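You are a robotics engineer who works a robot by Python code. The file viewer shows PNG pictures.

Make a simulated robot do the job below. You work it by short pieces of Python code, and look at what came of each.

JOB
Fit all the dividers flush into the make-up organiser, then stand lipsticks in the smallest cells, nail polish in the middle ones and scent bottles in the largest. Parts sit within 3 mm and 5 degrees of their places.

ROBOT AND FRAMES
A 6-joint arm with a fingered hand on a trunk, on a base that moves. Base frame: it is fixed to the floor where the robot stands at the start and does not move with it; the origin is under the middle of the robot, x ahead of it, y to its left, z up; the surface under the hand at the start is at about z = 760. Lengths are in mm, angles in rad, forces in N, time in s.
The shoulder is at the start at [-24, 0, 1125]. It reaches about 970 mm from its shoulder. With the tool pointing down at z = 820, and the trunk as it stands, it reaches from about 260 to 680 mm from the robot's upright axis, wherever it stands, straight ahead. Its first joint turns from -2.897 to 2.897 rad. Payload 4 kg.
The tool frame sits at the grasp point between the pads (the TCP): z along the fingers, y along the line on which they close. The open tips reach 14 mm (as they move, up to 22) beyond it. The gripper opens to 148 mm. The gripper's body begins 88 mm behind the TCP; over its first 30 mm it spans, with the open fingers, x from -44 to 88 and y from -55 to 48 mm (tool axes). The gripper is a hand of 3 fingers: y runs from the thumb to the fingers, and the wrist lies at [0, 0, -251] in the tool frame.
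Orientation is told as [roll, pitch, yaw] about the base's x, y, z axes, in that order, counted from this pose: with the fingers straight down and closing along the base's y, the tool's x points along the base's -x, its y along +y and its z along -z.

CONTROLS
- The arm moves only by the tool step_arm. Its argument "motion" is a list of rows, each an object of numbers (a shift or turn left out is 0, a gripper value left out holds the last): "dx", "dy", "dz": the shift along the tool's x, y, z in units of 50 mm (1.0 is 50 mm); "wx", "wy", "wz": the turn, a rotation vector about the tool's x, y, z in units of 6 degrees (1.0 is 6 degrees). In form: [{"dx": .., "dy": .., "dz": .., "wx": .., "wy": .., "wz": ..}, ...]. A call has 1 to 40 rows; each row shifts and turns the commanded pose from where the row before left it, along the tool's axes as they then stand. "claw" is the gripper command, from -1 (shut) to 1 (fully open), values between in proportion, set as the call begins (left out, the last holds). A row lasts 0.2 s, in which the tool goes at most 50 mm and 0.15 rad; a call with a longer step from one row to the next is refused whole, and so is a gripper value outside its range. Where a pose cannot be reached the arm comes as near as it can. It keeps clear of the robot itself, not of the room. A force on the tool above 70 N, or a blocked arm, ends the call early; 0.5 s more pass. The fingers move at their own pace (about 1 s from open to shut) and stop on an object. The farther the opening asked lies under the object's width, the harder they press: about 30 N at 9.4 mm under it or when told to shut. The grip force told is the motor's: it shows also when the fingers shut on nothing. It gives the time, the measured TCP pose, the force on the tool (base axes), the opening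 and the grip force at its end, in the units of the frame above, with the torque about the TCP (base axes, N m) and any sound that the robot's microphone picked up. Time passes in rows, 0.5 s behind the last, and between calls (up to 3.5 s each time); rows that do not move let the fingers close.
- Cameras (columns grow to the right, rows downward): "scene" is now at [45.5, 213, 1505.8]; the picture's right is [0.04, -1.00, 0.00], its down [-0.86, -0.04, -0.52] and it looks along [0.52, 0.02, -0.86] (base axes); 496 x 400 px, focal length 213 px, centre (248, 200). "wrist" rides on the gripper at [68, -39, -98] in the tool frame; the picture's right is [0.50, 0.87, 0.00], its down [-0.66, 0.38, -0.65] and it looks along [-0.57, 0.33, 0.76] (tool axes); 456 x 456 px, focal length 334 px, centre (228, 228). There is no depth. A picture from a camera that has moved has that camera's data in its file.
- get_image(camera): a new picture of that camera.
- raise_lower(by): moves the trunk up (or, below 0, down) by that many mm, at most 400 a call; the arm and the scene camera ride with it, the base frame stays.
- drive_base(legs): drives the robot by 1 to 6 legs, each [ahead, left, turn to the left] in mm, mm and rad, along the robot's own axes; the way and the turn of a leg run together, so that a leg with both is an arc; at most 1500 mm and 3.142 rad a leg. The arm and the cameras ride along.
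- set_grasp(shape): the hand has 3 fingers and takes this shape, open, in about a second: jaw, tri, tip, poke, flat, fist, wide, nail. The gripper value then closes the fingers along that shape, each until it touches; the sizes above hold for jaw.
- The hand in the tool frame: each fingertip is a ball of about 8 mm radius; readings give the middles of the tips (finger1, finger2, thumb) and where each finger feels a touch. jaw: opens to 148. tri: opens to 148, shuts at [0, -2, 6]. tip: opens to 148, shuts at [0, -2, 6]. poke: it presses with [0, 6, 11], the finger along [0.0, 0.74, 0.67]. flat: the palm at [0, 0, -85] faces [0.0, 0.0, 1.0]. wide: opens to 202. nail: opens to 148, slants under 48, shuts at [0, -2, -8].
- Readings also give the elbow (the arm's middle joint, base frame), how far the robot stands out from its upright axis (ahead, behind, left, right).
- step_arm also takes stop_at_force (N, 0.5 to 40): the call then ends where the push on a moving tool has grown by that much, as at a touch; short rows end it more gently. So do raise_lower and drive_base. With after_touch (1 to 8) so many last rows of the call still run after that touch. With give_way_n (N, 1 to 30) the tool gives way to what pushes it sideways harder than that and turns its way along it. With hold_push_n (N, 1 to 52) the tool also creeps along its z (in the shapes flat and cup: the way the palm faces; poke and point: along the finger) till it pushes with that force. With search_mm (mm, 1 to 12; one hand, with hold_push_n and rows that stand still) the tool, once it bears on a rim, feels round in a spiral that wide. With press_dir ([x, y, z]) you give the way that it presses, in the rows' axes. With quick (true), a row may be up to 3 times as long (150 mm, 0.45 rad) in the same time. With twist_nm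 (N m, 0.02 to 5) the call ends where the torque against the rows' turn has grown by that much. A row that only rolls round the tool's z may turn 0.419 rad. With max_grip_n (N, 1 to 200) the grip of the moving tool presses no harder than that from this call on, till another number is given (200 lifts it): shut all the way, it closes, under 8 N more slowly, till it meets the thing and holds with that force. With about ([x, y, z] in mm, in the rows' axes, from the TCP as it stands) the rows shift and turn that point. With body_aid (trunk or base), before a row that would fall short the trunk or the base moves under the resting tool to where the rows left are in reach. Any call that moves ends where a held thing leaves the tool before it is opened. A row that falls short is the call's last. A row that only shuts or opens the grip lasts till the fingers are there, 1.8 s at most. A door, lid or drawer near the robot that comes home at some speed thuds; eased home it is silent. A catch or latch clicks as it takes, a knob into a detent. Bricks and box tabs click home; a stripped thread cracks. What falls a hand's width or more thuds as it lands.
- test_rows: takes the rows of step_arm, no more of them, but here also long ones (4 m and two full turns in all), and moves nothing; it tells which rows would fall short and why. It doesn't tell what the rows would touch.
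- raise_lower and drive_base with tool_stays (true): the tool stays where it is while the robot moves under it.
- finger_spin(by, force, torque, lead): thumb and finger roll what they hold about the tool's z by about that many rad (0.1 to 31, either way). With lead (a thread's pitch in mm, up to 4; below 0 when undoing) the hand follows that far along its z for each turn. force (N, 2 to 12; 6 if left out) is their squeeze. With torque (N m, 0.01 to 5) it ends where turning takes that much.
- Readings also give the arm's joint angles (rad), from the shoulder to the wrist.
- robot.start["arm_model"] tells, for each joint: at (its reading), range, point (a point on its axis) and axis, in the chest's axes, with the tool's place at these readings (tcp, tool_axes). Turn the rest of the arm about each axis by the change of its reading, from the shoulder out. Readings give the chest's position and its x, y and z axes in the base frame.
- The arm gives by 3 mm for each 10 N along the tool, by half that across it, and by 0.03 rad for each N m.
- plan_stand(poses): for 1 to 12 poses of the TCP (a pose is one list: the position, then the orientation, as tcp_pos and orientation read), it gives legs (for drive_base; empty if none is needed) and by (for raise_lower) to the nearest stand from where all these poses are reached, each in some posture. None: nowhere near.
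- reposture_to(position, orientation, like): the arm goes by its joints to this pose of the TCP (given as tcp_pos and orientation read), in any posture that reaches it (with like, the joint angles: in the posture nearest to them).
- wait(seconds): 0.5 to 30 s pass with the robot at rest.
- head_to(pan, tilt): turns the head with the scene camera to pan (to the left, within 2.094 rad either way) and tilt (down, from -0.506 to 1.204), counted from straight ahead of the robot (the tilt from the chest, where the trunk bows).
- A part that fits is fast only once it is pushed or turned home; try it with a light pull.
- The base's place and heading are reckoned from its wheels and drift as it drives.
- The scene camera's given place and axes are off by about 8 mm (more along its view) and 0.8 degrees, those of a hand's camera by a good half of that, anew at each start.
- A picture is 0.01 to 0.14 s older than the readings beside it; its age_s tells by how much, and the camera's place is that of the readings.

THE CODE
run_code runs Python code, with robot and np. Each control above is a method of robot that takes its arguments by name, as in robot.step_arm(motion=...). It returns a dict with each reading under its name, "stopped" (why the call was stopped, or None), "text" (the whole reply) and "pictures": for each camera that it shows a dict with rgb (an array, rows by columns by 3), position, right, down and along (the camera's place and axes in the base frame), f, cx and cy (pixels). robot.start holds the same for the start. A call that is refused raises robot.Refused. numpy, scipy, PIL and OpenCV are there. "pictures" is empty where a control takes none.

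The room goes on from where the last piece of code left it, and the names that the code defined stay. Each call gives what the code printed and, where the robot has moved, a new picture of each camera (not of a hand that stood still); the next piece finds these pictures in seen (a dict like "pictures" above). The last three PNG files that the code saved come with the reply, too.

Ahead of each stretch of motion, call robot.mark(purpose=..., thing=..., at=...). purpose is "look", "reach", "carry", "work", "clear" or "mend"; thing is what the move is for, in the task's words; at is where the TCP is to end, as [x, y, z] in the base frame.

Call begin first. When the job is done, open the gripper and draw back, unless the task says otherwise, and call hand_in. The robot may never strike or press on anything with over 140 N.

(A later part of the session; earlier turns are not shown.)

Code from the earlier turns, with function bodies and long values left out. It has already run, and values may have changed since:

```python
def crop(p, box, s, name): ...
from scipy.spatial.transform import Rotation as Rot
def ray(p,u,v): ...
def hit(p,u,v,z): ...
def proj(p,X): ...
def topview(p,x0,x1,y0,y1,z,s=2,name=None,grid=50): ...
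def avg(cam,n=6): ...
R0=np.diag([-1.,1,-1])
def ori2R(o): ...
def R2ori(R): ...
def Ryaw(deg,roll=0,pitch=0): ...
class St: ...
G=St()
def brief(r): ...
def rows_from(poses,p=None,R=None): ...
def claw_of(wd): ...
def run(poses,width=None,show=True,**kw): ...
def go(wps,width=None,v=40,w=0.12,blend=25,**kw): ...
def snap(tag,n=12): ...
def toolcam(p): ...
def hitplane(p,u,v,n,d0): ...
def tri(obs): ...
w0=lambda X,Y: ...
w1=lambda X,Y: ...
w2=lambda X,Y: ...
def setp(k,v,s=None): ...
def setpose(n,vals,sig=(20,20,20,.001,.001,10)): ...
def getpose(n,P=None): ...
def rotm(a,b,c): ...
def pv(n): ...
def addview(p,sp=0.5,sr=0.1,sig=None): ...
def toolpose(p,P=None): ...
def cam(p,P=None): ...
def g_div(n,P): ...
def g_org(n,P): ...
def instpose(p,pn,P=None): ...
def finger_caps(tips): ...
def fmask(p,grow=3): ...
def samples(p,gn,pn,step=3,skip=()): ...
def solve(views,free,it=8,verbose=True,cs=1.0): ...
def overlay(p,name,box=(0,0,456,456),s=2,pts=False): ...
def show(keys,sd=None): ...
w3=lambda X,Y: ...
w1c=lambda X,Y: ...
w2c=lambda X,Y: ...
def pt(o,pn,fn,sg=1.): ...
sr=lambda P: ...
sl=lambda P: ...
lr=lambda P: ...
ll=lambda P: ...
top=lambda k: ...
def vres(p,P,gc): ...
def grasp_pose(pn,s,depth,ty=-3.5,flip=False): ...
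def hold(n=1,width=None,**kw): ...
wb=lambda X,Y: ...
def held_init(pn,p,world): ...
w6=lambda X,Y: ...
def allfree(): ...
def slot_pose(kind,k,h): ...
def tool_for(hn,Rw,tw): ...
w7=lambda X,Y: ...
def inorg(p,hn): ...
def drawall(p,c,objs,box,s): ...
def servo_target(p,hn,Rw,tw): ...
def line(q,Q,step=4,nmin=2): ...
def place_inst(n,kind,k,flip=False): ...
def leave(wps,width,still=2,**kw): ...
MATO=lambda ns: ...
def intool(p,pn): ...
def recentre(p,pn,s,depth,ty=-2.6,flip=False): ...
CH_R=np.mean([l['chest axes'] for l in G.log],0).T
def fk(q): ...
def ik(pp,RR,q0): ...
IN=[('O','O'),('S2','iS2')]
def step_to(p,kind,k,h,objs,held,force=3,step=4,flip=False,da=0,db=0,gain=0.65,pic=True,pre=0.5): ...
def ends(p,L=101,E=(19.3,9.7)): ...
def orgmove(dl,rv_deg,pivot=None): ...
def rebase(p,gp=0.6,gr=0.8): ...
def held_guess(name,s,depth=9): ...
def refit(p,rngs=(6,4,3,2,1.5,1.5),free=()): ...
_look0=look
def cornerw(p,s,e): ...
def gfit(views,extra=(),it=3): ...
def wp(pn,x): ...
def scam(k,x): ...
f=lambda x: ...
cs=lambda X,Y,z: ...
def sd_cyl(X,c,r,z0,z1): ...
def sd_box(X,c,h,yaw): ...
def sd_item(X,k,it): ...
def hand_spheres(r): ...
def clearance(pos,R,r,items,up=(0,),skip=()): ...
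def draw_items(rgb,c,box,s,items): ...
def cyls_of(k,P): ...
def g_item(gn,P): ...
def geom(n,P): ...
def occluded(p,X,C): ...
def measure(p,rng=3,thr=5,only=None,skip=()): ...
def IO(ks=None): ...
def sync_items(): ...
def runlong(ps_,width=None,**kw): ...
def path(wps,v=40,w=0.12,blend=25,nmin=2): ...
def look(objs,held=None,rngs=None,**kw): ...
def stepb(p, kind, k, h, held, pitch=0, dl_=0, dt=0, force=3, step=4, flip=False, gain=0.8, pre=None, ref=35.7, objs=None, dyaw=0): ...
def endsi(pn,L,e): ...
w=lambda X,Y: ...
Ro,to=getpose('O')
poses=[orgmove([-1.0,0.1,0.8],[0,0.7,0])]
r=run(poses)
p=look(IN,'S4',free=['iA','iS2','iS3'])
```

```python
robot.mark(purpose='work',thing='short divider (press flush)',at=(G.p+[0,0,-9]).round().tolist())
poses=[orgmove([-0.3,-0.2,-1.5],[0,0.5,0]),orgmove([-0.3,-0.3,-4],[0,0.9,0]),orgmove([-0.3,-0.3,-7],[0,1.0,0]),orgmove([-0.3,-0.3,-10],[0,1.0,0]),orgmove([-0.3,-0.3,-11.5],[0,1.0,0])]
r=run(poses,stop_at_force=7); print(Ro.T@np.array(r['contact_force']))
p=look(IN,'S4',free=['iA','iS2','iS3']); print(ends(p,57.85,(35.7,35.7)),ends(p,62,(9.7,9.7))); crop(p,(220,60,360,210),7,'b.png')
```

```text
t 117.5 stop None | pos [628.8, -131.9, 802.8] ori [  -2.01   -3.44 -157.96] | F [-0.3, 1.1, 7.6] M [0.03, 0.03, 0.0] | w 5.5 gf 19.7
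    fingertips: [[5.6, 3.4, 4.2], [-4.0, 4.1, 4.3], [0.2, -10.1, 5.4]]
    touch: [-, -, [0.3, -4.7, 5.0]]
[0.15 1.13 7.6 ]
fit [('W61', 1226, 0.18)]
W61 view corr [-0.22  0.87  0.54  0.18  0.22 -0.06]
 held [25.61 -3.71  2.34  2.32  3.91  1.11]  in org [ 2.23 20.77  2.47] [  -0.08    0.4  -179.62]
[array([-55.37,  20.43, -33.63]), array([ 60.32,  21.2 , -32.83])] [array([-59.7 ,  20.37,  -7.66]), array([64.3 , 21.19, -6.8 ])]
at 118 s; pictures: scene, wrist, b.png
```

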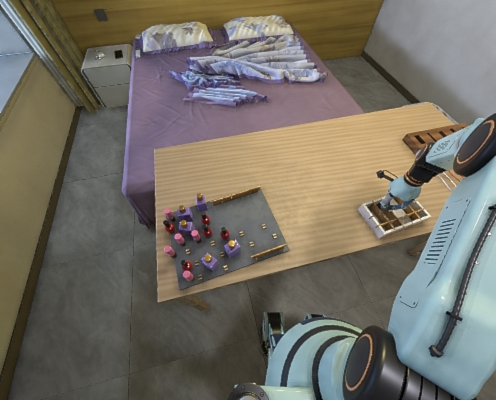

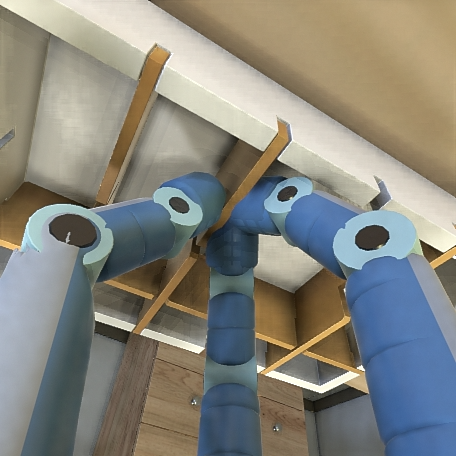

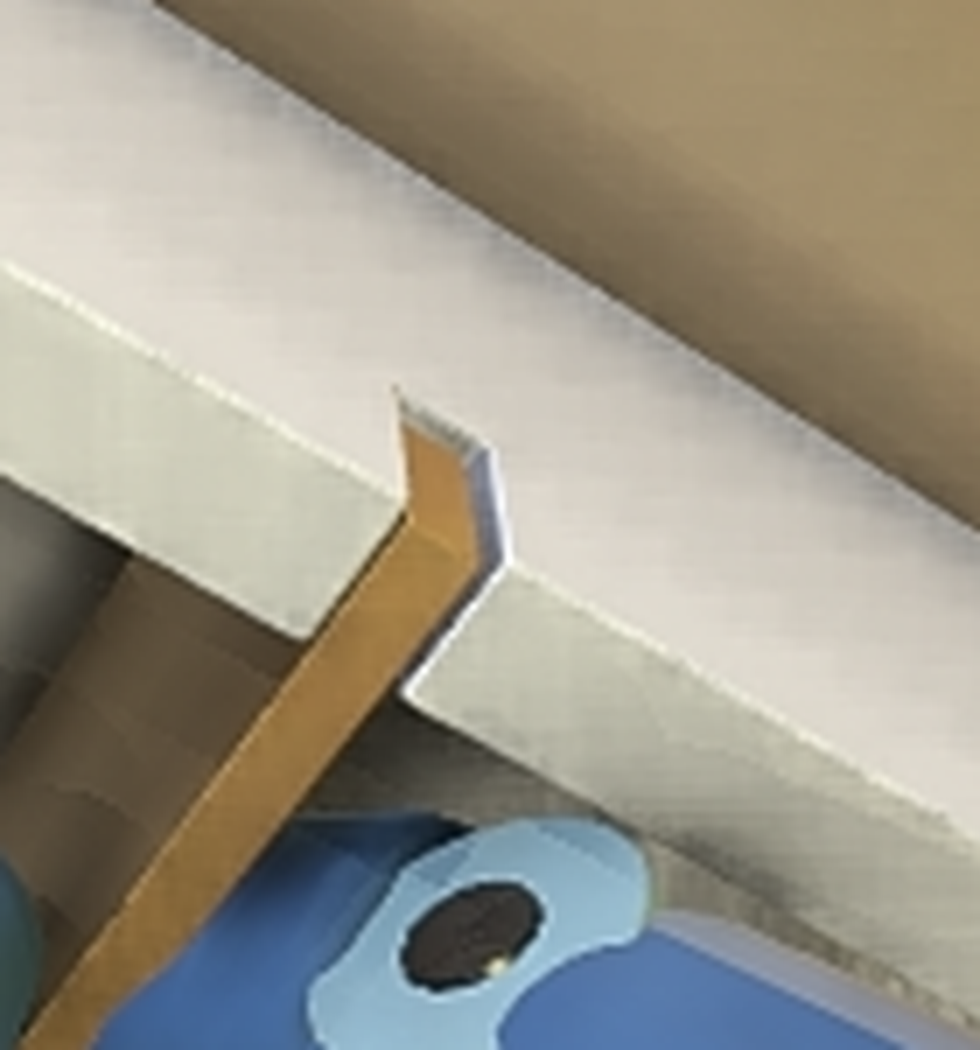

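```python
robot.mark(purpose='clear',thing='short divider',at=(G.p+[0,0,40]).round().tolist())
p0=G.p.copy()
leave([(p0+[0,0,40],Ryaw(-157.5))],22,still=1)
place_inst('S4','S','b2'); IN.append(('S4','iS4'))
p=look(IN,free=['iA','iS2','iS3','iS4']); print([pv(n) for n in ('iA','iS2','iS3','iS4')]); overlay(p,'a.png')
last=None
for t,v in G.views.items():
    if int(t[1:])<5 or 'R0' not in v: continue
    R,tt=toolpose(v); cp,cR=v['cmd']
    e=np.rad2deg(Rot.from_matrix(R@cR.T).as_rotvec())
    if last is not None:
        print(t,'cmd d',(cp-last[0]).round(1),np.rad2deg(Rot.from_matrix(cR@last[1].T).as_rotvec()).round(2),'| err',(tt-cp).round(1),e.round(2),'| act rot',np.rad2deg(Rot.from_matrix(R@last[2].T).as_rotvec()).round(2),'| pos',tt.round(1))
    last=(cp,cR,R)
```

```text
79.91]), array([ -0.27,  20.29,   0.27,  -0.14,  -0.02, 179.96])]
W6 cmd d [  50.7 -387.4  112.2] [ 0.    0.   32.63] | err [ 0.1 -0.3  0.5] [ 0.04  0.25 -0.29] | act rot [ 0.02  0.05 32.47] | pos [525.1 -30.3 915.5]
W7 cmd d [ 48.4 -73.  -67.5] [-1.69  0.4  57.7 ] | err [ 0.7 -2.4  0.9] [ 0.07 -0.53  0.16] | act rot [-1.8  -0.36 58.15] | pos [ 574.1 -105.3  848.4]
W8 cmd d [ 0.5  1.2 -8.4] [-0.21  0.29 -0.19] | err [ 0.4 -1.5 -1.4] [ 0.24 -0.33  0.33] | act rot [-0.04  0.49 -0.02] | pos [ 574.4 -103.2  837.7]
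W9 cmd d [  0.3  -0.9 -23.1] [-0.19 -0.23 -0.2 ] | err [-0.3 -1.7  0.2] [-0.01 -0.12  0.53] | act rot [-0.44 -0.02 -0.  ] | pos [ 573.9 -104.3  816.1]
W10 cmd d [  0.7  -1.8 -14.7] [0. 0. 0.] | err [0.2 0.9 0.2] [-0.08 -0.09  0.52] | act rot [-0.07  0.03 -0.01] | pos [ 575.1 -103.5  801.4]
W11 cmd d [ 0.  0. 45.] [0. 0. 0.] | err [0.5 2.1 0.9] [-0.12 -0.28  0.5 ] | act rot [-0.04 -0.19 -0.02] | pos [ 575.4 -102.3  847.1]
W12 cmd d [-29.9 444.4  78.8] [  2.05  -0.3  -37.31] | err [-1.   0.2 -2. ] [-0.08 -0.09  0.48] | act rot [  2.21  -0.17 -37.32] | pos [544.  340.2 923. ]
W13 cmd d [  34.5  100.6 -122.7] [  0.     0.   -33.94] | err [-3.7  0.1 -0.8] [-0.2  -0.22  0.3 ] | act rot [ -0.03  -0.21 -34.12] | pos [575.8 440.7 801.5]
W14 cmd d [ -19.5 -480.6   97.7] [  0.     0.   -13.06] | err [-2.  -0.7  0.3] [-0.02 -0.06  0.48] | act rot [  0.21   0.14 -12.89] | pos [558.  -40.7 900.3]
W15 cmd d [  22.4 -127.5  -57. ] [-0.59  2.87 -6.18] | err [1.4 1.9 0. ] [-0.13 -0.12  0.32] | act rot [-0.71  2.79 -6.34] | pos [ 583.8 -165.6  843. ]
W16 cmd d [-1.  -1.8 -3.5] [ 0.23  0.08 -0.25] | err [ 0.3  0.7 -0. ] [ 0.13 -0.3   0.04] | act rot [ 0.49 -0.1  -0.53] | pos [ 581.6 -168.5  839.5]
W17 cmd d [  0.4   0.6 -15.6] [-0.17  0.06  0.17] | err [-0.2  0.7 -0.7] [-0.03 -0.11  0.29] | act rot [-0.33  0.26  0.43] | pos [ 581.6 -167.9  823.2]
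W18 cmd d [ 1.5  0.4 -8. ] [ 0.08 -0.13 -0.12] | err [-0.9 -0.4 -0.8] [-0.2  -0.02  0.45] | act rot [-0.09 -0.05  0.03] | pos [ 582.3 -168.6  815.1]
W19 cmd d [ 0.3  0.1 -1.3] [-2.49 -1.71 -0.22] | err [-1.  -0.  -0.5] [0.51 0.07 0.34] | act rot [-1.77 -1.63 -0.32] | pos [ 582.5 -168.1  814.1]
W20 cmd d [ 0.7  0.5 -0.6] [-1.58 -1.41 -0.45] | err [-1.6  0.2 -1.3] [0.51 0.26 0.59] | act rot [-1.56 -1.23 -0.21] | pos [ 582.6 -167.4  812.7]
W21 cmd d [ -0.6   0.2 -13.5] [-0.92 -0.38  0.1 ] | err [-0.7  0.6  0.2] [0.62 0.05 0.5 ] | act rot [-0.82 -0.6   0.01] | pos [ 582.8 -166.9  800.7]
W22 cmd d [ 0.  0. 35.] [5.26 0.61 1.08] | err [-0.4  1.3 -2.4] [0.74 0.07 0.24] | act rot [5.38 0.66 0.82] | pos [ 583.2 -166.1  833.1]
W23 cmd d [-59.6 533.9  -5.1] [0.   0.   0.34] | err [-0.7  1.5  2.9] [0.51 0.16 0.36] | act rot [-0.23  0.08  0.46] | pos [523.3 368.  833.3]
W24 cmd d [  0.   0. -28.] [0. 0. 0.] | err [-1.  -0.7  3.4] [ 0.21  0.17 -0.05] | act rot [-0.31  0.01 -0.42] | pos [523.  365.7 805.8]
W26 cmd d [ 126.5 -568.4   63.7] [-2.05  0.86 90.04] | err [-0.5  0.5 -0.2] [ 0.34  0.05 -0.27] | act rot [-1.77  0.34 89.83] | pos [ 650.  -201.5  865.9]
W27 cmd d [  1.1  -0.7 -22.7] [-0.82  0.09  0.61] | err [-1.5 -0.1 -0.6] [ 0.27 -0.02 -0.04] | act rot [-0.9   0.01  0.84] | pos [ 650.2 -202.8  842.8]
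W28 cmd d [ -0.2   0.8 -17.7] [-0.04  0.31 -0.01] | err [-0.1  0.4 -1.9] [ 0.35 -0.14 -0.04] | act rot [0.03 0.19 0.  ] | pos [ 651.4 -201.5  823.8]
W29 cmd d [ 0.4 -1.2 -2.4] [ 1.09 -1.67 -0.06] | err [-0.2 -0.1 -0.1] [0.06 0.18 0.01] | act rot [ 0.8  -1.34 -0.02] | pos [ 651.7 -203.2  823.2]
W30 cmd d [-0.9  0.3  7.4] [ 1.97 -3.97  0.7 ] | err [-2.3  0.4 -0.2] [ 0.65 -0.43 -0.25] | act rot [ 2.54 -4.59  0.42] | pos [ 648.7 -202.4  830.5]
W31 cmd d [ 0.9 -0.1 -3.3] [-0.45  0.86 -0.55] | err [-1.4 -0.  -0.9] [ 0.58 -0.22 -0.2 ] | act rot [-0.52  1.08 -0.5 ] | pos [ 650.5 -202.9  826.5]
W32 cmd d [-0.1 -0.  -6.3] [-0.57  1.39  0.  ] | err [-0.6  0.5 -0.8] [ 0.52 -0.18 -0.19] | act rot [-0.62  1.43  0.02] | pos [ 651.2 -202.5  820.3]
W33 cmd d [ -1.4   0.6 -10.4] [ 0.61 -0.29 -0.12] | err [-0.2 -0.3  0.5] [-0.08  0.27 -0.13] | act rot [ 0.01  0.15 -0.05] | pos [ 650.2 -202.6  811.2]
W34 cmd d [ 0.7  0.7 -8.6] [-0.69  1.66  0.1 ] | err [ 0.2 -0.4  2.3] [-0.29  0.07  0.24] | act rot [-0.9   1.46  0.47] | pos [ 651.3 -202.   804.3]
W35 cmd d [-15.  20.  60.] [ 0.87  2.38 -4.99] | err [ 0.8  0.2 -0.7] [-0.67 -0.13  0.33] | act rot [ 0.49  2.15 -4.92] | pos [ 636.9 -181.4  861.3]
W36 cmd d [-181.1  686.6   87.9] [ 0.  0. 82.] | err [ 3.  -0.5  3.8] [ 0.18  0.27 -0.17] | act rot [ 0.8   0.68 81.49] | pos [458.  504.5 953.8]
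W37 cmd d [-33.6  91.7 -68.2] [ 0.    0.   12.35] | err [-0.2 -0.7  2.4] [ 0.13  0.38 -0.34] | act rot [ 0.03  0.08 12.19] | pos [421.2 596.  884.2]
W38 cmd d [  0.7  -0.  -56.1] [0.   0.   0.09] | err [ 0.5  1.6 -0.4] [-0.39 -0.19  0.04] | act rot [-0.52 -0.57  0.47] | pos [422.6 598.3 825.3]
W39 cmd d [  0.1  -1.  -21.1] [0. 0. 0.] | err [ 1.4  0.8 -0.2] [-0.32 -0.05  0.  ] | act rot [ 0.07  0.14 -0.04] | pos [423.6 596.5 804.5]
W41 cmd d [  0.   0. 105.] [0. 0. 0.] | err [1.8 1.7 0.2] [-0.06 -0.05  0.04] | act rot [0.26 0.   0.04] | pos [424.  597.4 909.9]
W42 cmd d [ 151.8 -749.3  -58.7] [ 2.64  0.47 89.19] | err [ 1.9 -0.2 -0. ] [ 0.02 -0.    0.23] | act rot [ 2.65  0.55 89.37] | pos [ 576.  -153.8  851. ]
W43 cmd d [ -0.7   0.7 -10.8] [ 0.14 -0.34 -0.4 ] | err [ 2.8 -0.   0.9] [-0.01 -0.1   0.03] | act rot [ 0.11 -0.43 -0.6 ] | pos [ 576.2 -153.   841.1]
W44 cmd d [ -1.   0. -12.] [ 0.08 -0.16  0.09] | err [2.1 0.1 0.8] [ 0.31 -0.03  0.04] | act rot [ 0.4  -0.09  0.1 ] | pos [ 574.3 -152.8  829.1]
W45 cmd d [ 0.  -0.1 -1.2] [-0.95  1.23 -0.  ] | err [ 1.3 -0.3  0.3] [ 0.01 -0.15 -0.02] | act rot [-1.24  1.11 -0.05] | pos [ 573.6 -153.4  827.3]
W46 cmd d [ 1.   0.4 -8.7] [ 0.31 -0.74 -0.1 ] | err [ 1.5 -0.3  0.7] [0.23 0.17 0.08] | act rot [ 0.53 -0.41 -0.01] | pos [ 574.8 -153.   819. ]
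W47 cmd d [ 1.8 -0.6 -0.3] [-0.46  1.11 -0.25] | err [-0.9 -0.5 -0.1] [ 0.15 -0.6   0.46] | act rot [-0.54  0.33  0.13] | pos [ 574.2 -153.7  817.9]
W48 cmd d [-0.1  0.2  0.1] [-0.54  1.29 -0.2 ] | err [-0.4  0.5  0.2] [ 0.12 -0.16  0.16] | act rot [-0.58  1.73 -0.5 ] | pos [ 574.6 -152.6  818.3]
W49 cmd d [ 0.4 -0.2 -0.2] [ 0.12 -0.28 -0.2 ] | err [-0.8  0.6  0.5] [-0.01  0.11  0.29] | act rot [-0.01 -0.   -0.07] | pos [ 574.7 -152.6  818.4]
W50 cmd d [ 0.4 -0.2  0. ] [ 0.04 -0.09 -0.15] | err [-1.2  0.8  0.5] [-0.04  0.2   0.43] | act rot [ 0. -0. -0.] | pos [ 574.7 -152.6  818.4]
W51 cmd d [0. 0. 0.] [0. 0. 0.] | err [-0.9  0.1  0.2] [-0.    0.18  0.43] | act rot [ 0.04 -0.02  0.  ] | pos [ 575.  -153.3  818.1]
W52 cmd d [ 0.  0. 30.] [0. 0. 0.] | err [-0.3  0.6 -0.2] [0.   0.21 0.39] | act rot [ 0.01  0.03 -0.04] | pos [ 575.6 -152.8  847.7]
W53 cmd d [51.7 23.  -8.7] [-0.12 -3.99  2.19] | err [-0.6 -0.7 -0.1] [ 0.33 -0.01 -0.16] | act rot [ 0.22 -4.22  1.62] | pos [ 626.9 -131.2  839.1]
W54 cmd d [  0.8   0.2 -26.4] [0. 0. 0.] | err [-2.2  0.2  0.6] [ 0.36 -0.05 -0.16] | act rot [ 0.03 -0.03  0.  ] | pos [ 626.1 -130.   813.4]
W56 cmd d [0. 0. 0.] [0. 0. 0.] | err [-2.2  0.3  0.6] [ 0.33  0.07 -0.17] | act rot [-0.04  0.12 -0.01] | pos [ 626.1 -129.9  813.5]
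W57 cmd d [-0.2 -2.2 -0.4] [ 1.15  2.95 -0.93] | err [-0.5 -0.1 -0.2] [ 0.29 -0.53 -0.13] | act rot [ 1.12  2.36 -0.87] | pos [ 627.6 -132.5  812.3]
W58 cmd d [-0.8  1.1 -1.6] [-0.15  0.37  0.55] | err [-0.1 -0.6  0.7] [ 0.4  -0.98 -0.19] | act rot [-0.05 -0.09  0.48] | pos [ 627.2 -131.9  811.6]
W59 cmd d [-0.1  0.1  2.2] [0.  0.  0.1] | err [ 0.2 -0.6 -0.9] [ 0.41 -0.94 -0.3 ] | act rot [ 0.01  0.04 -0.  ] | pos [ 627.5 -131.8  812.2]
W60 cmd d [-1.  -0.3  0.8] [-0.27  0.65 -0.  ] | err [ 1.   0.5 -1.6] [ 0.66 -0.76 -0.3 ] | act rot [-0.02  0.83  0.  ] | pos [ 627.3 -130.9  812.3]
W61 cmd d [ -0.2  -0.4 -11.5] [-0.38  0.92 -0.  ] | err [1.2 0.7 0.7] [ 0.47 -0.72 -0.34] | act rot [-0.56  0.97 -0.04] | pos [ 627.4 -131.2  803.1]
W62 cmd d [ 0.  0. 40.] [-0.32 -4.9   0.24] | err [ 0.7 -0.2 -2.3] [ 0.45 -0.83 -0.15] | act rot [-0.37 -5.01  0.39] | pos [ 626.8 -132.1  840.1]
at 120 s; pictures: scene, wrist, a.png
```

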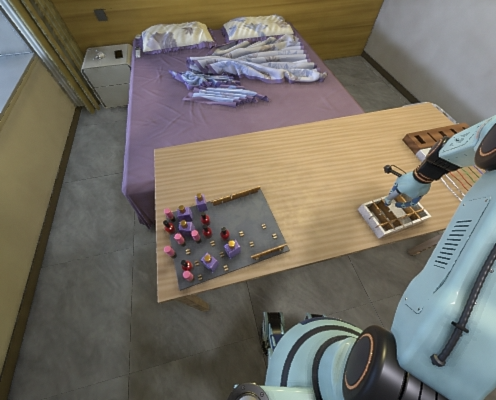

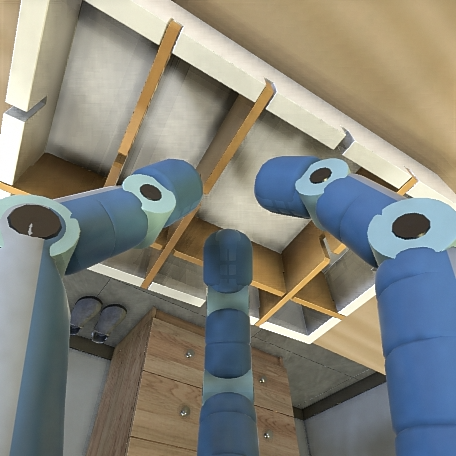

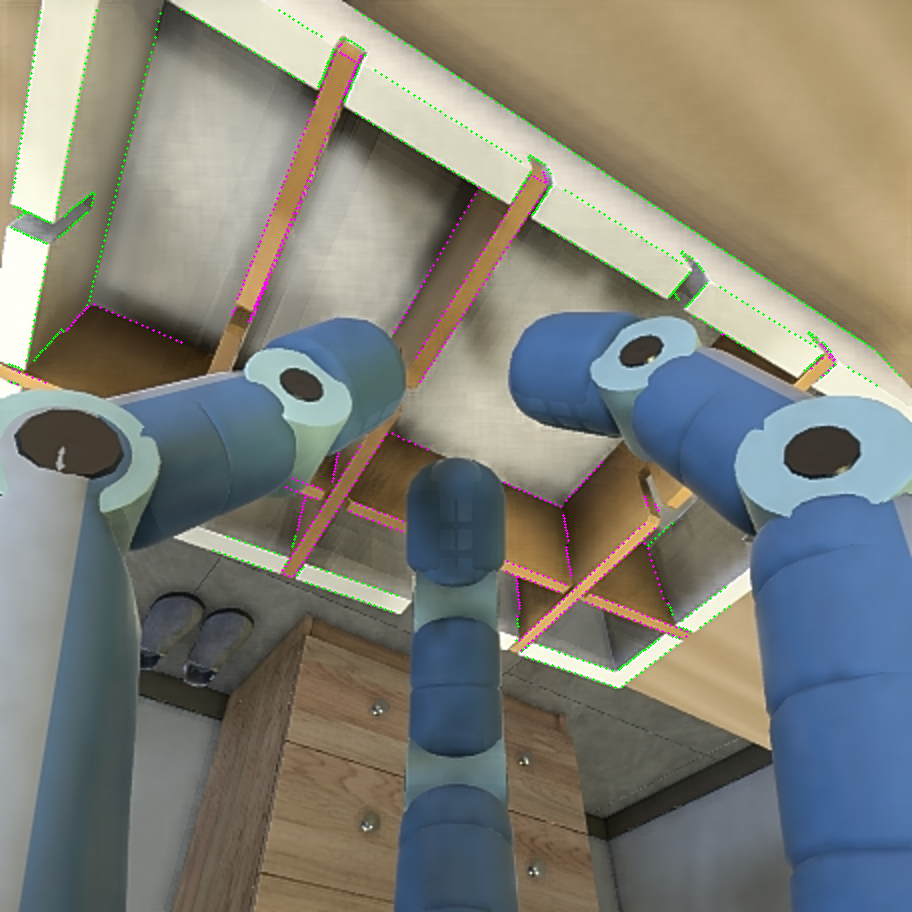

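```python
vs=[v for t,v in G.views.items() if int(t[1:])>=2 and 'R0' in v]
def logof(v): return [l for l in G.log if np.allclose(l['tcp_pos'],v['tcp'])][-1]
vs=[v for v in vs if np.linalg.norm(logof(v)['contact_force'])<1.6]
print(len(vs))
Ps=np.array([toolpose(v)[1] for v in vs]); Rs=[toolpose(v)[0] for v in vs]
def pg(x,steps,name):
    a=np.array([abs(np.exp(2j*np.pi*x/s).mean()) for s in steps]); i=a.argsort()[::-1][:3]; print(name,[(round(steps[k],4),round(a[k],2)) for k in i])
st=np.arange(0.9,3.2,0.002)
for nm,Rb in(('base',np.eye(3)),('robot',rotm(0,0,0.344)),('chest',CH_R)):
    X=Ps@Rb
    for i in range(3): pg(X[:,i],st,nm+'xyz'[i])
sa=np.arange(0.3,0.8,0.0005)
E=np.rad2deg([R2ori(R) for R in Rs])
for i in range(3): pg(E[:,i],sa,'euler%d'%i)
Z=np.rad2deg([R[:2,2] for R in Rs])
for i in range(2): pg(Z[:,i],sa,'tilt%d'%i)
V=np.rad2deg([Rot.from_matrix(R@R0).as_rotvec() for R in Rs])
for i in range(3): pg(V[:,i],sa,'rv%d'%i)
print(np.c_[E,Z])
```

```text
45
basex [(np.float64(1.322), np.float64(0.35)), (np.float64(1.144), np.float64(0.35)), (np.float64(1.458), np.float64(0.33))]
basey [(np.float64(1.214), np.float64(0.45)), (np.float64(3.124), np.float64(0.4)), (np.float64(3.122), np.float64(0.4))]
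basez [(np.float64(0.988), np.float64(0.34)), (np.float64(0.986), np.float64(0.33)), (np.float64(0.982), np.float64(0.31))]
robotx [(np.float64(1.318), np.float64(0.44)), (np.float64(1.316), np.float64(0.4)), (np.float64(1.392), np.float64(0.4))]
roboty [(np.float64(1.07), np.float64(0.43)), (np.float64(1.068), np.float64(0.43)), (np.float64(2.084), np.float64(0.4))]
robotz [(np.float64(0.988), np.float64(0.34)), (np.float64(0.986), np.float64(0.33)), (np.float64(0.982), np.float64(0.31))]
chestx [(np.float64(1.328), np.float64(0.45)), (np.float64(1.33), np.float64(0.41)), (np.float64(1.326), np.float64(0.41))]
chesty [(np.float64(1.07), np.float64(0.43)), (np.float64(1.068), np.float64(0.43)), (np.float64(2.084), np.float64(0.4))]
chestz [(np.float64(0.954), np.float64(0.38)), (np.float64(0.952), np.float64(0.35)), (np.float64(0.948), np.float64(0.35))]
euler0 [(np.float64(0.313), np.float64(0.43)), (np.float64(0.3125), np.float64(0.43)), (np.float64(0.3135), np.float64(0.43))]
euler1 [(np.float64(0.4525), np.float64(0.3)), (np.float64(0.452), np.float64(0.3)), (np.float64(0.453), np.float64(0.3))]
euler2 [(np.float64(0.55), np.float64(0.58)), (np.float64(0.5275), np.float64(0.56)), (np.float64(0.5185), np.float64(0.55))]
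tilt0 [(np.float64(0.7075), np.float64(0.34)), (np.float64(0.707), np.float64(0.34)), (np.float64(0.708), np.float64(0.34))]
tilt1 [(np.float64(0.756), np.float64(0.22)), (np.float64(0.7555), np.float64(0.22)), (np.float64(0.7565), np.float64(0.22))]
rv0 [(np.float64(0.4135), np.float64(0.38)), (np.float64(0.414), np.float64(0.38)), (np.float64(0.413), np.float64(0.38))]
rv1 [(np.float64(0.3885), np.float64(0.23)), (np.float64(0.389), np.float64(0.23)), (np.float64(0.388), np.float64(0.23))]
rv2 [(np.float64(0.5095), np.float64(0.52)), (np.float64(0.493), np.float64(0.5)), (np.float64(0.5275), np.float64(0.5))]
[[  -0.12   -0.05  -41.96   -0.04   -0.12]
 [  -0.      0.04  -67.38   -0.02    0.04]
 [  -0.14    0.16  -67.71   -0.19    0.09]
 [  -0.09    0.18  -67.76   -0.15    0.13]
 [  -0.11    0.23  -35.29   -0.25    0.04]
 [  -1.79   -0.3    22.86    0.97   -1.53]
 [  -1.63    0.16   22.83    0.48   -1.57]
 [  -2.21    0.22   22.8     0.66   -2.12]
 [  -0.05   -0.11  -14.52    0.09   -0.08]
 [   0.03   -0.3   -48.64    0.22   -0.2 ]
 [   0.04   -0.05  -61.52    0.06   -0.02]
 [  -2.79    0.51  -67.87   -2.77   -0.58]
 [  -2.51    0.93  -68.4    -2.68   -0.07]
 [  -2.88    0.71  -67.98   -2.93   -0.42]
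 [  -2.87    0.61  -67.95   -2.88   -0.51]
 [  -1.44   -3.55  -68.52   -0.04   -3.83]
 [   0.21    0.71  -67.76   -0.07    0.74]
 [   0.05    0.54  -67.3    -0.16    0.51]
 [  -0.08    0.26  -67.72   -0.17    0.21]
 [  -1.66   -0.08   22.11    0.7    -1.51]
 [  -2.49    0.27   22.95    0.72   -2.39]
 [  -1.63   -6.34   23.31    6.45    1.01]
 [  -1.7    -3.58   22.84    3.96   -0.17]
 [  -1.63   -3.45   22.79    3.81   -0.17]
 [  -0.67    0.08   18.33    0.13   -0.67]
 [   0.24   -0.22   99.83   -0.27    0.18]
 [   0.3    -0.27  112.01   -0.38    0.14]
 [  -0.03    0.43  112.48    0.19   -0.39]
 [   0.07    0.32  112.44    0.05   -0.32]
 [  -0.03    0.08  112.49    0.05   -0.06]
 [  -2.04   -1.31 -158.1    -1.97    1.4 ]
 [  -1.98   -0.87 -158.71   -1.53    1.53]
 [  -2.32   -0.64 -158.6    -1.44    1.93]
 [  -1.57   -2.13 -158.67   -2.55    0.69]
 [  -1.91   -1.55 -158.67   -2.14    1.22]
 [  -1.53   -2.06 -158.55   -2.47    0.67]
 [  -1.62   -3.88 -159.05   -4.2     0.12]
 [  -1.61   -3.88 -159.12   -4.19    0.12]
 [  -1.61   -3.88 -159.12   -4.19    0.13]
 [  -1.65   -3.86 -159.16   -4.19    0.17]
 [  -0.3     0.14 -157.58    0.01    0.33]
 [  -0.32    0.18 -157.58    0.05    0.36]
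 [  -0.33    0.06 -157.59   -0.07    0.33]
 [  -2.49   -2.45 -157.94   -3.2     1.39]
 [  -0.1     0.94 -157.65    0.83    0.45]]
at 120 s; pictures: none, as the robot has not moved
```

```python
def skew(v): return np.array([[0,-v[2],v[1]],[v[2],0,-v[0]],[-v[1],v[0],0]])
G.C=np.diag([1.5**2]*3+[np.deg2rad(0.6)**2]*3)
def kupdate(R,t,sp=0.8,sr=0.22):
    y=np.r_[t-G.p,Rot.from_matrix(R@G.R.T).as_rotvec()]; N=np.diag([sp**2]*3+[np.deg2rad(sr)**2]*3)
    K=G.C@np.linalg.inv(G.C+N); dx=K@y; G.C=(np.eye(6)-K)@G.C
    G.p=G.p+dx[:3]; G.R=Rot.from_rotvec(dx[3:]).as_matrix()@G.R
def run(poses,width=None,show=True,**kw):
    rows=rows_from(poses); p0=G.p.copy(); Rb=G.R.copy()
    if width is not None: kw['claw']=claw_of(width)
    r=robot.step_arm(motion=rows,**kw); G.r=r; G.log.append({k:v for k,v in r.items() if k!='pictures'})
    m=np.array(r['tcp_pos'],float)
    if r['stopped'] or 'hold_push_n' in kw or 'give_way_n' in kw:
        al=[(p0,Rb)]+list(poses); best=None
        for (a,A),(b,B) in zip(al[:-1],al[1:]):
            d_=b-a; f=np.clip((m-a)@d_/max(d_@d_,1e-9),0,1); q=a+d_*f; e=np.linalg.norm(q-m)
            if best is None or e<=best[0]: best=(e,q,A@Rot.from_rotvec(f*Rot.from_matrix(A.T@B).as_rotvec()).as_matrix())
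        G.p,G.R=best[1],best[2]; rot=np.linalg.norm(Rot.from_matrix(Rb.T@poses[-1][1]).as_rotvec())
        G.C=G.C+np.diag([0.3**2,0.3**2,1.5**2]+[min(rot/3,0.01)**2]*3)
        if best[0]>3: G.p=m; G.C[:3,:3]+=np.eye(3)
    else: G.p,G.R=poses[-1][0].copy(),poses[-1][1].copy()
    F=np.eye(6); F[:3,3:]=-skew(G.p-p0); G.C=F@G.C@F.T+np.diag([0.15**2+(0.001*np.linalg.norm(G.p-p0))**2]*3+[np.deg2rad(0.015)**2]*3)
    if show: brief(r)
    return r
def look(objs,held=None,rngs=None,upd=True,**kw):
    p=_look0(objs,held,rngs=rngs or ((6,4,3,2,1.6,1.5) if held else (4,2.5,1.6,1.5)),**kw)
    R,t=toolpose(p); F=np.linalg.norm(G.r['contact_force'])
    if kw.get('verbose',True): print('   err',t-G.p,np.rad2deg(Rot.from_matrix(R@G.R.T).as_rotvec()))
    if upd: kupdate(R,t,0.8+0.4*max(F-1,0))
    return p
kupdate(*toolpose(p))
for v in (G.views['W12'],G.views['W13']): measure(v,2)
sub=[G.views[t] for t in ('W1','W2','W3','W12','W13','W23')]
for i in range(2):
    for v in sub: measure(v,2-0.5*i)
    solve(sub,['mB']+['v'+v['tag'] for v in sub],verbose=False)
print(pv('mB'))
tg,Rg=grasp_pose('mB',8,7.5,ty=-2.6)
robot.mark(purpose='reach',thing='second long divider',at=tg.round().tolist())
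go([(G.p+[0,50,35],Ryaw(-150)),(tg+[0,-90,75],Ryaw(-74)),(tg+[0,0,26],Rg)],width=36,v=45)
p=look(MATO(['B'])+IO(['C1']),free=['mB']); print(pv('mB'),intool(p,'mB')); overlay(p,'a.png')
```

```text
[653.28 459.52 804.71  -0.18   0.   113.64]
t 123.9 stop None | pos [651.9, 471.1, 826.9] ori [  0.    -0.46 -66.69] | F [1.0, 0.7, 0.9] M [-0.02, 0.0, 0.01] | w 35.5 gf 0.1
    fingertips: [[21.4, 13.2, 6.0], [-23.2, 12.8, 6.1], [-0.7, -24.8, 6.5]]
fit [('W63', 440, 0.1)]
W63 view corr [ 0. -0.  0. -0.  0.  0.]
   err [-0.49  2.09 -2.4 ] [-0.41 -0.17 -0.35]
[654.15 459.49 803.35  -0.02   0.   113.61] (array([-10.32,  -2.14,  23.54]), np.float64(-0.32334988641624846))
at 124 s; pictures: scene, wrist, a.png
```

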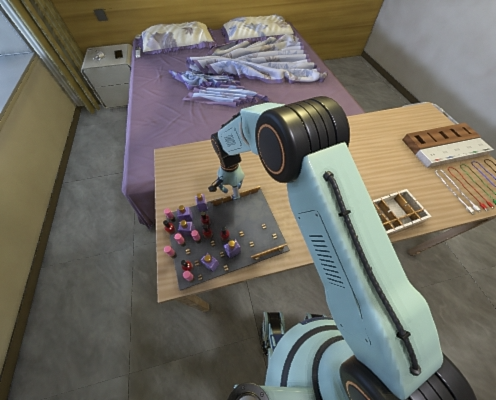

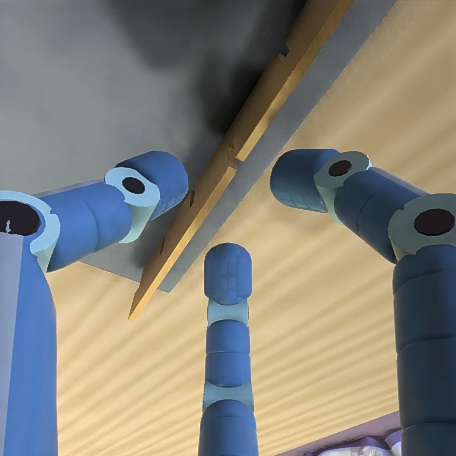

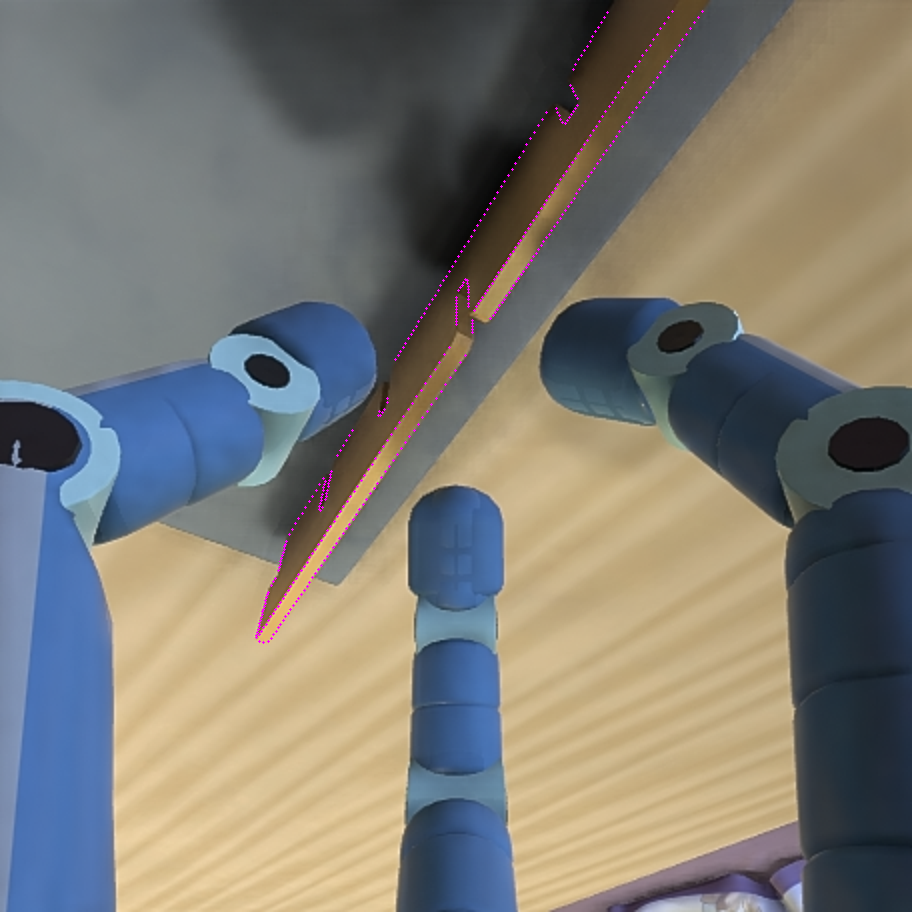

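```python
setp('mB.z',804.7,0.2); solve([p]+sub,['mB']+['v'+v['tag'] for v in [p]+sub],verbose=False); print(pv('mB'),pv('v'+p['tag']))
tg,Rg=grasp_pose('mB',7.5,8,ty=-2.6)
run(line(tg,Rg,7))
p=look(MATO(['B'])); it=intool(p,'mB'); print(it)
assert abs(it[0][1]+2.6)<1.8 and abs(it[0][0]+7.5)<2
hold(2,0,max_grip_n=20)
held_guess('B',-it[0][0],6-it[0][2]+1)
Rw,tw=slot_pose('L','aB',48); Rw=Rw@rotm(0,0,180)
tg,Rg=tool_for(G.h,Rw,tw); print(tg,np.rad2deg(R2ori(Rg)))
robot.mark(purpose='carry',thing='second long divider',at=(tg-[0,0,48]).round().tolist())
p0=G.p.copy()
runlong(path([(p0+[0,0,60],G.R),(p0+[0,-110,100],Ryaw(-72)),([640,130,905],Ryaw(-155)),(tg+[0,25,35],Ryaw(-240)),(tg,Rg)],v=42,w=0.145,blend=15))
p=look(IN,'B'); overlay(p,'a.png'); print(ends(p,97.4,(35.7,35.7)))
```

```text
[653.35 459.53 804.65  -0.12   0.   113.63] [-0.62 -0.02  0.84 -0.04 -0.02 -0.  ]
t 125.1 stop None | pos [653.9, 467.2, 802.6] ori [  0.06   0.06 -66.46] | F [0.2, 0.7, -0.4] M [-0.02, 0.03, 0.0] | w 35.5 gf 0.1
    fingertips: [[21.4, 13.2, 6.0], [-23.2, 12.8, 6.1], [-0.7, -24.8, 6.5]]
fit [('W64', 524, 0.07)]
W64 view corr [-0.72 -0.17 -0.53 -0.04 -0.06  0.09]
   err [-0.31 -0.13 -0.17] [ 0.   -0.18  0.04]
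(array([-7.5 , -2.26, -2.17]), np.float64(0.037260210937764354))
t 126.8 stop None | pos [653.9, 467.1, 802.6] ori [  0.06   0.11 -66.46] | F [0.2, -0.3, -0.1] M [0.01, 0.02, 0.0] | w 4.1 gf 20.0
    mean force: [-0.04, 0.21, 0.01]
    fingertips: [[4.9, 3.4, 5.2], [-6.0, 4.0, 4.6], [-0.2, -10.1, 6.6]]
    touch: [-, -, [0.2, -4.6, 4.8]]
[ 616.77 -162.01  849.47] [ -2.     0.   112.58]
t 132.9 stop None | pos [618.3, -164.6, 847.7] ori [ -2.06   0.   112.41] | F [0.3, -0.2, -0.1] M [-0.02, 0.03, 0.01] | w 3.6 gf 19.9
    fingertips: [[4.9, 3.4, 5.2], [-5.3, 3.5, 4.0], [-0.2, -10.1, 6.6]]
    touch: [-, -, [-0.2, -4.6, 5.0]]
fit [('W66', 1520, 0.18)]
W66 view corr [-0.75  0.95  0.54  0.02 -0.08  0.03]
 held [  7.65  -3.58   3.21  -2.59  -0.66 180.87]  in org [ 9.57 -0.92 46.17] [ -0.45  -0.64 -89.26]
   err [ 0.54 -0.92 -1.92] [ 0.1  -0.11 -0.1 ]
[array([ 10.56, -98.71,  11.57]), array([ 8.03, 96.06,  9.38])]
at 133 s; pictures: scene, wrist, a.png
```

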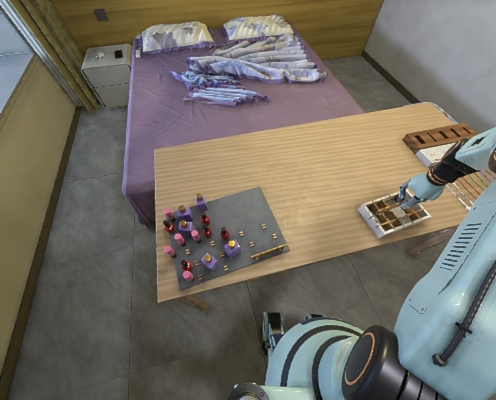

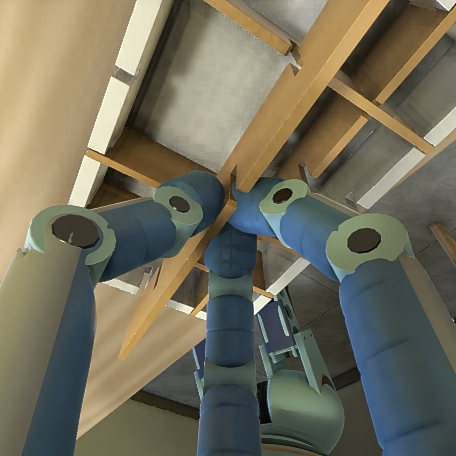

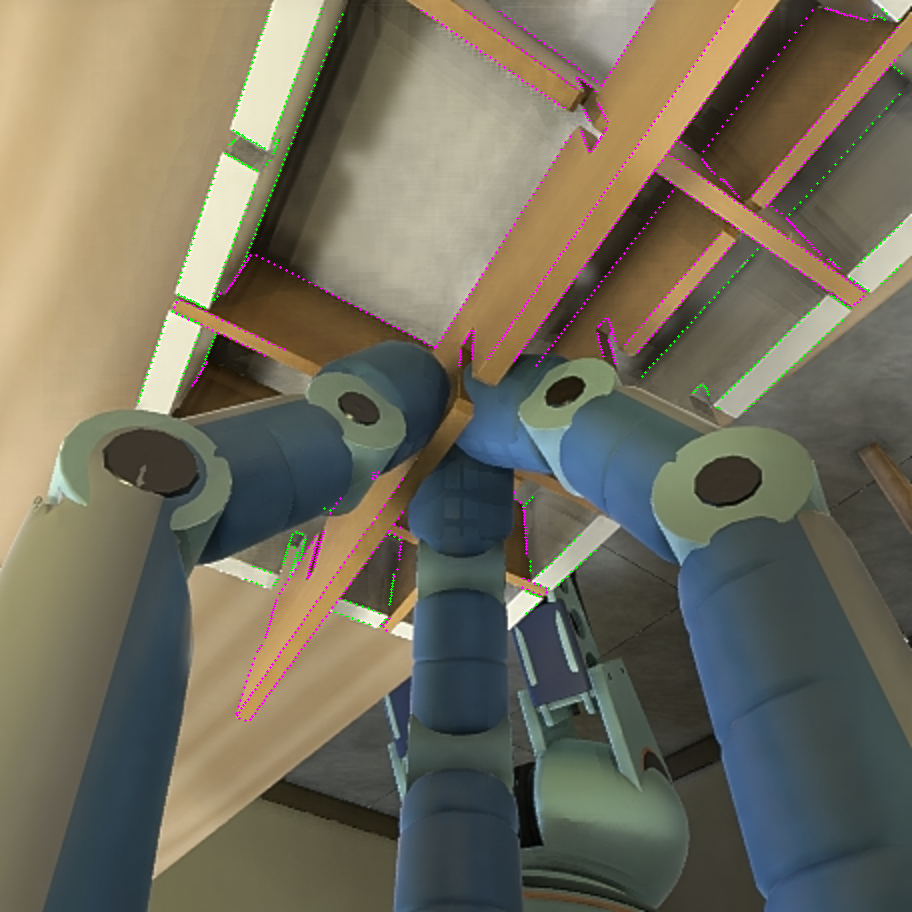

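```python
def stepb(p,kind,k,h,held,pitch=0,dl_=0,dt=0,force=3,step=4,flip=False,lam=0.3,pre=None,ref=35.7,dyaw=0,free=None):
    Rw,tw=slot_pose(kind,k,h); Ro,to=getpose('O')
    if flip: Rw=Rw@rotm(0,0,180)
    Rp=Rw@rotm(0,pitch,dyaw); sh=(Rw-Rp)@np.array([0,0,-ref]); sh[2]=0
    tw=tw+sh+Ro@(np.array([dl_,dt,0]) if kind=='S' else np.array([dt,dl_,0]))
    q,Q=tool_for(G.h,Rp,tw); R,t=toolpose(p); q=q-lam*(t-G.p)
    Q=Rot.from_rotvec(-lam*Rot.from_matrix(R@G.R.T).as_rotvec()).as_matrix()@Q
    print('cmd delta (org axes)',Ro.T@(q-G.p),'rot',Ro.T@np.rad2deg(Rot.from_matrix(Q@G.R.T).as_rotvec()))
    if pre is not None:
        a=np.array([q[0],q[1],G.p[2]-pre]); n=max(int(np.ceil(abs(a[2]-q[2])/step)),1)
        poses=[(a,Q)]+[(a+(q-a)*k_/n,Q) for k_ in range(1,n+1)]
    else: poses=line(q,Q,step)
    r=run(poses,stop_at_force=force); print('   F org',Ro.T@np.array(r['contact_force']),'M org',Ro.T@np.array(r['moment']))
    return chk(held,kind)
def chk(held,kind):
    p2=look(IN,held,free=[pn for gn,pn in IN[1:]]); overlay(p2,'a.png')
    if kind=='S': print('corners',ends(p2,57.85,(35.7,35.7)),'ears',ends(p2,62,(9.7,9.7)))
    else: print('corners',ends(p2,97.4,(35.7,35.7)),'ears',ends(p2,101,(9.7,19.5) if held=='B' else (19.5,9.7)))
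    return p2
p=stepb(p,'L','aB',37.8,'B',flip=True,pre=3,step=3,dl_=0.1)
```

```text
cmd delta (org axes) [-1.16  0.78 -8.93] rot [ 0.65 -0.51 -0.82]
t 133.9 stop None | pos [615.4, -161.0, 840.0] ori [ -2.29  -0.8  111.55] | F [0.1, -1.0, 0.0] M [0.01, -0.03, -0.03] | w 3.6 gf 20.2
    fingertips: [[4.9, 3.4, 5.2], [-5.3, 3.5, 4.0], [-0.2, -10.1, 6.6]]
    touch: [-, -, [0.1, -4.2, 4.8]]
   F org [-0.29 -0.96  0.  ] M org [-0.   -0.03 -0.03]
fit [('W67', 1463, 0.14)]
W67 view corr [-0.08 -0.31  0.33  0.08 -0.21  0.09]
 held [  7.66  -3.59   3.21  -2.6   -0.62 180.87]  in org [ 8.54 -0.23 39.09] [ -0.05   0.12 -90.14]
   err [ 0.26 -0.41  1.08] [ 0.07  0.04 -0.17]
corners [array([  8.27, -97.56,   3.19]), array([ 8.74, 97.24,  3.59])] ears [array([   8.28, -101.21,   29.19]), array([  8.76, 100.81,  19.79])]
at 134 s; pictures: scene, wrist, a.png
```

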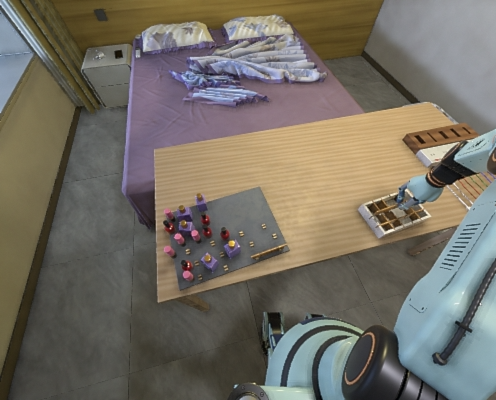

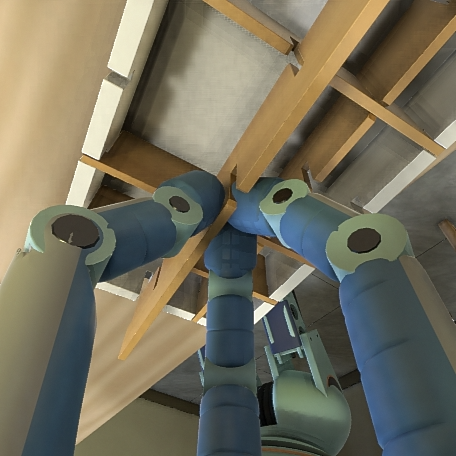

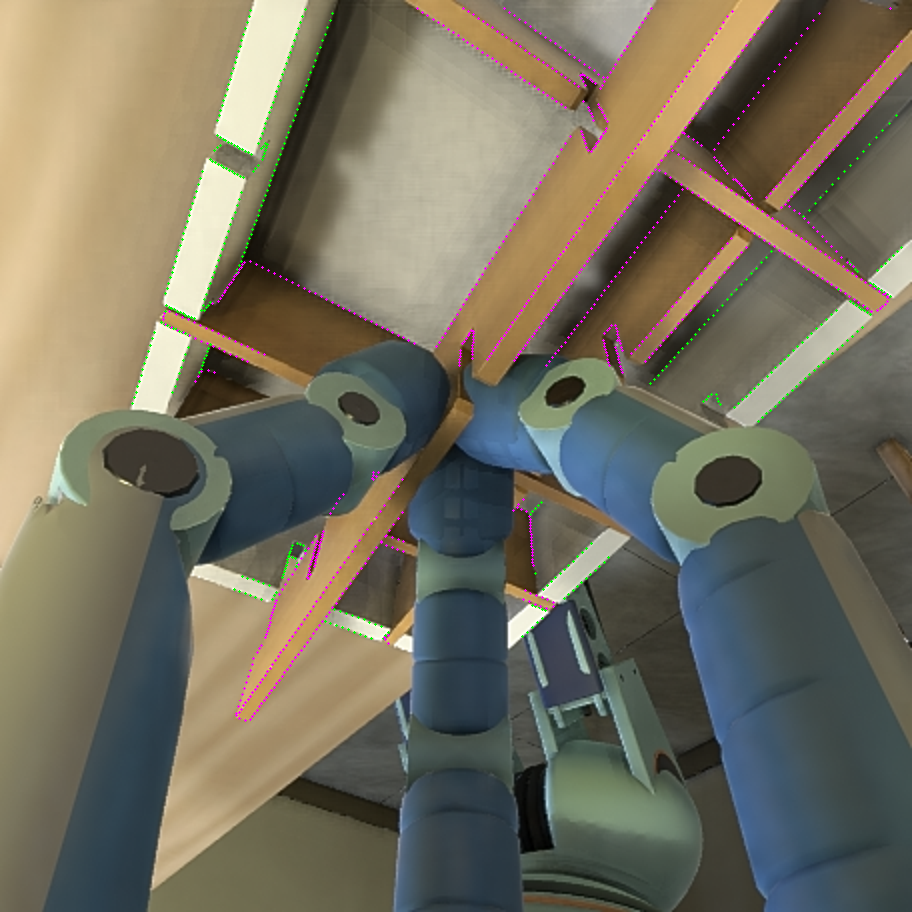

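```python
def down(dz,da=0,db=0,rv=(0,0,0),step=4,force=3,pivot=None):
    q,Q=orgmove([da,db,-dz],rv,pivot); n=max(int(np.ceil(dz/step)),1); a=q.copy(); 
    poses=[]
    for k in range(1,n+1):
        a=q.copy(); a[2]=G.p[2]+(q[2]-G.p[2])*k/n; poses.append((a,Q))
    r=run(poses,stop_at_force=force); Ro=getpose('O')[0]; print('   F org',Ro.T@np.array(r['contact_force']),'M org',Ro.T@np.array(r['moment'])); return r
down(16,0,0.35); p=chk('B','L')
```

```text
t 135.7 stop stopped in row 4: the force on the tool changed by as much as was asked; the commanded pose now lies on the row's line, as far along as the tool got | pos [615.9, -161.5, 823.5] ori [ -2.29  -0.8  111.55] | F [0.1, -0.7, -0.9] M [0.03, 0.02, 0.01] | w 3.6 gf 20.0
    fingertips: [[4.9, 3.4, 5.2], [-5.3, 3.5, 4.0], [-0.2, -10.1, 6.6]]
    touch: [-, -, [-0.7, -4.6, 4.4]]
    stopped in row 4: the force on the tool changed by as much as was asked; the commanded pose now lies on the row's line, as far along as the tool got
   F org [-0.18 -0.68 -0.9 ] M org [0.04 0.01 0.01]
fit [('W68', 1456, 0.14)]
W68 view corr [ 0.06  0.27  0.43  0.07 -0.22  0.04]
 held [  7.5   -3.61   3.34  -2.4   -0.32 181.15]  in org [ 9.06  0.17 22.92] [  0.11   0.39 -89.8 ]
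   err [0.58 0.12 0.37] [ 0.05  0.06 -0.12]
corners [array([  9.47, -96.99, -13.45]), array([  8.8 ,  97.81, -12.11])] ears [array([   9.43, -100.76,   12.53]), array([  8.75, 101.3 ,   4.12])]
at 136 s; pictures: scene, wrist, a.png
```

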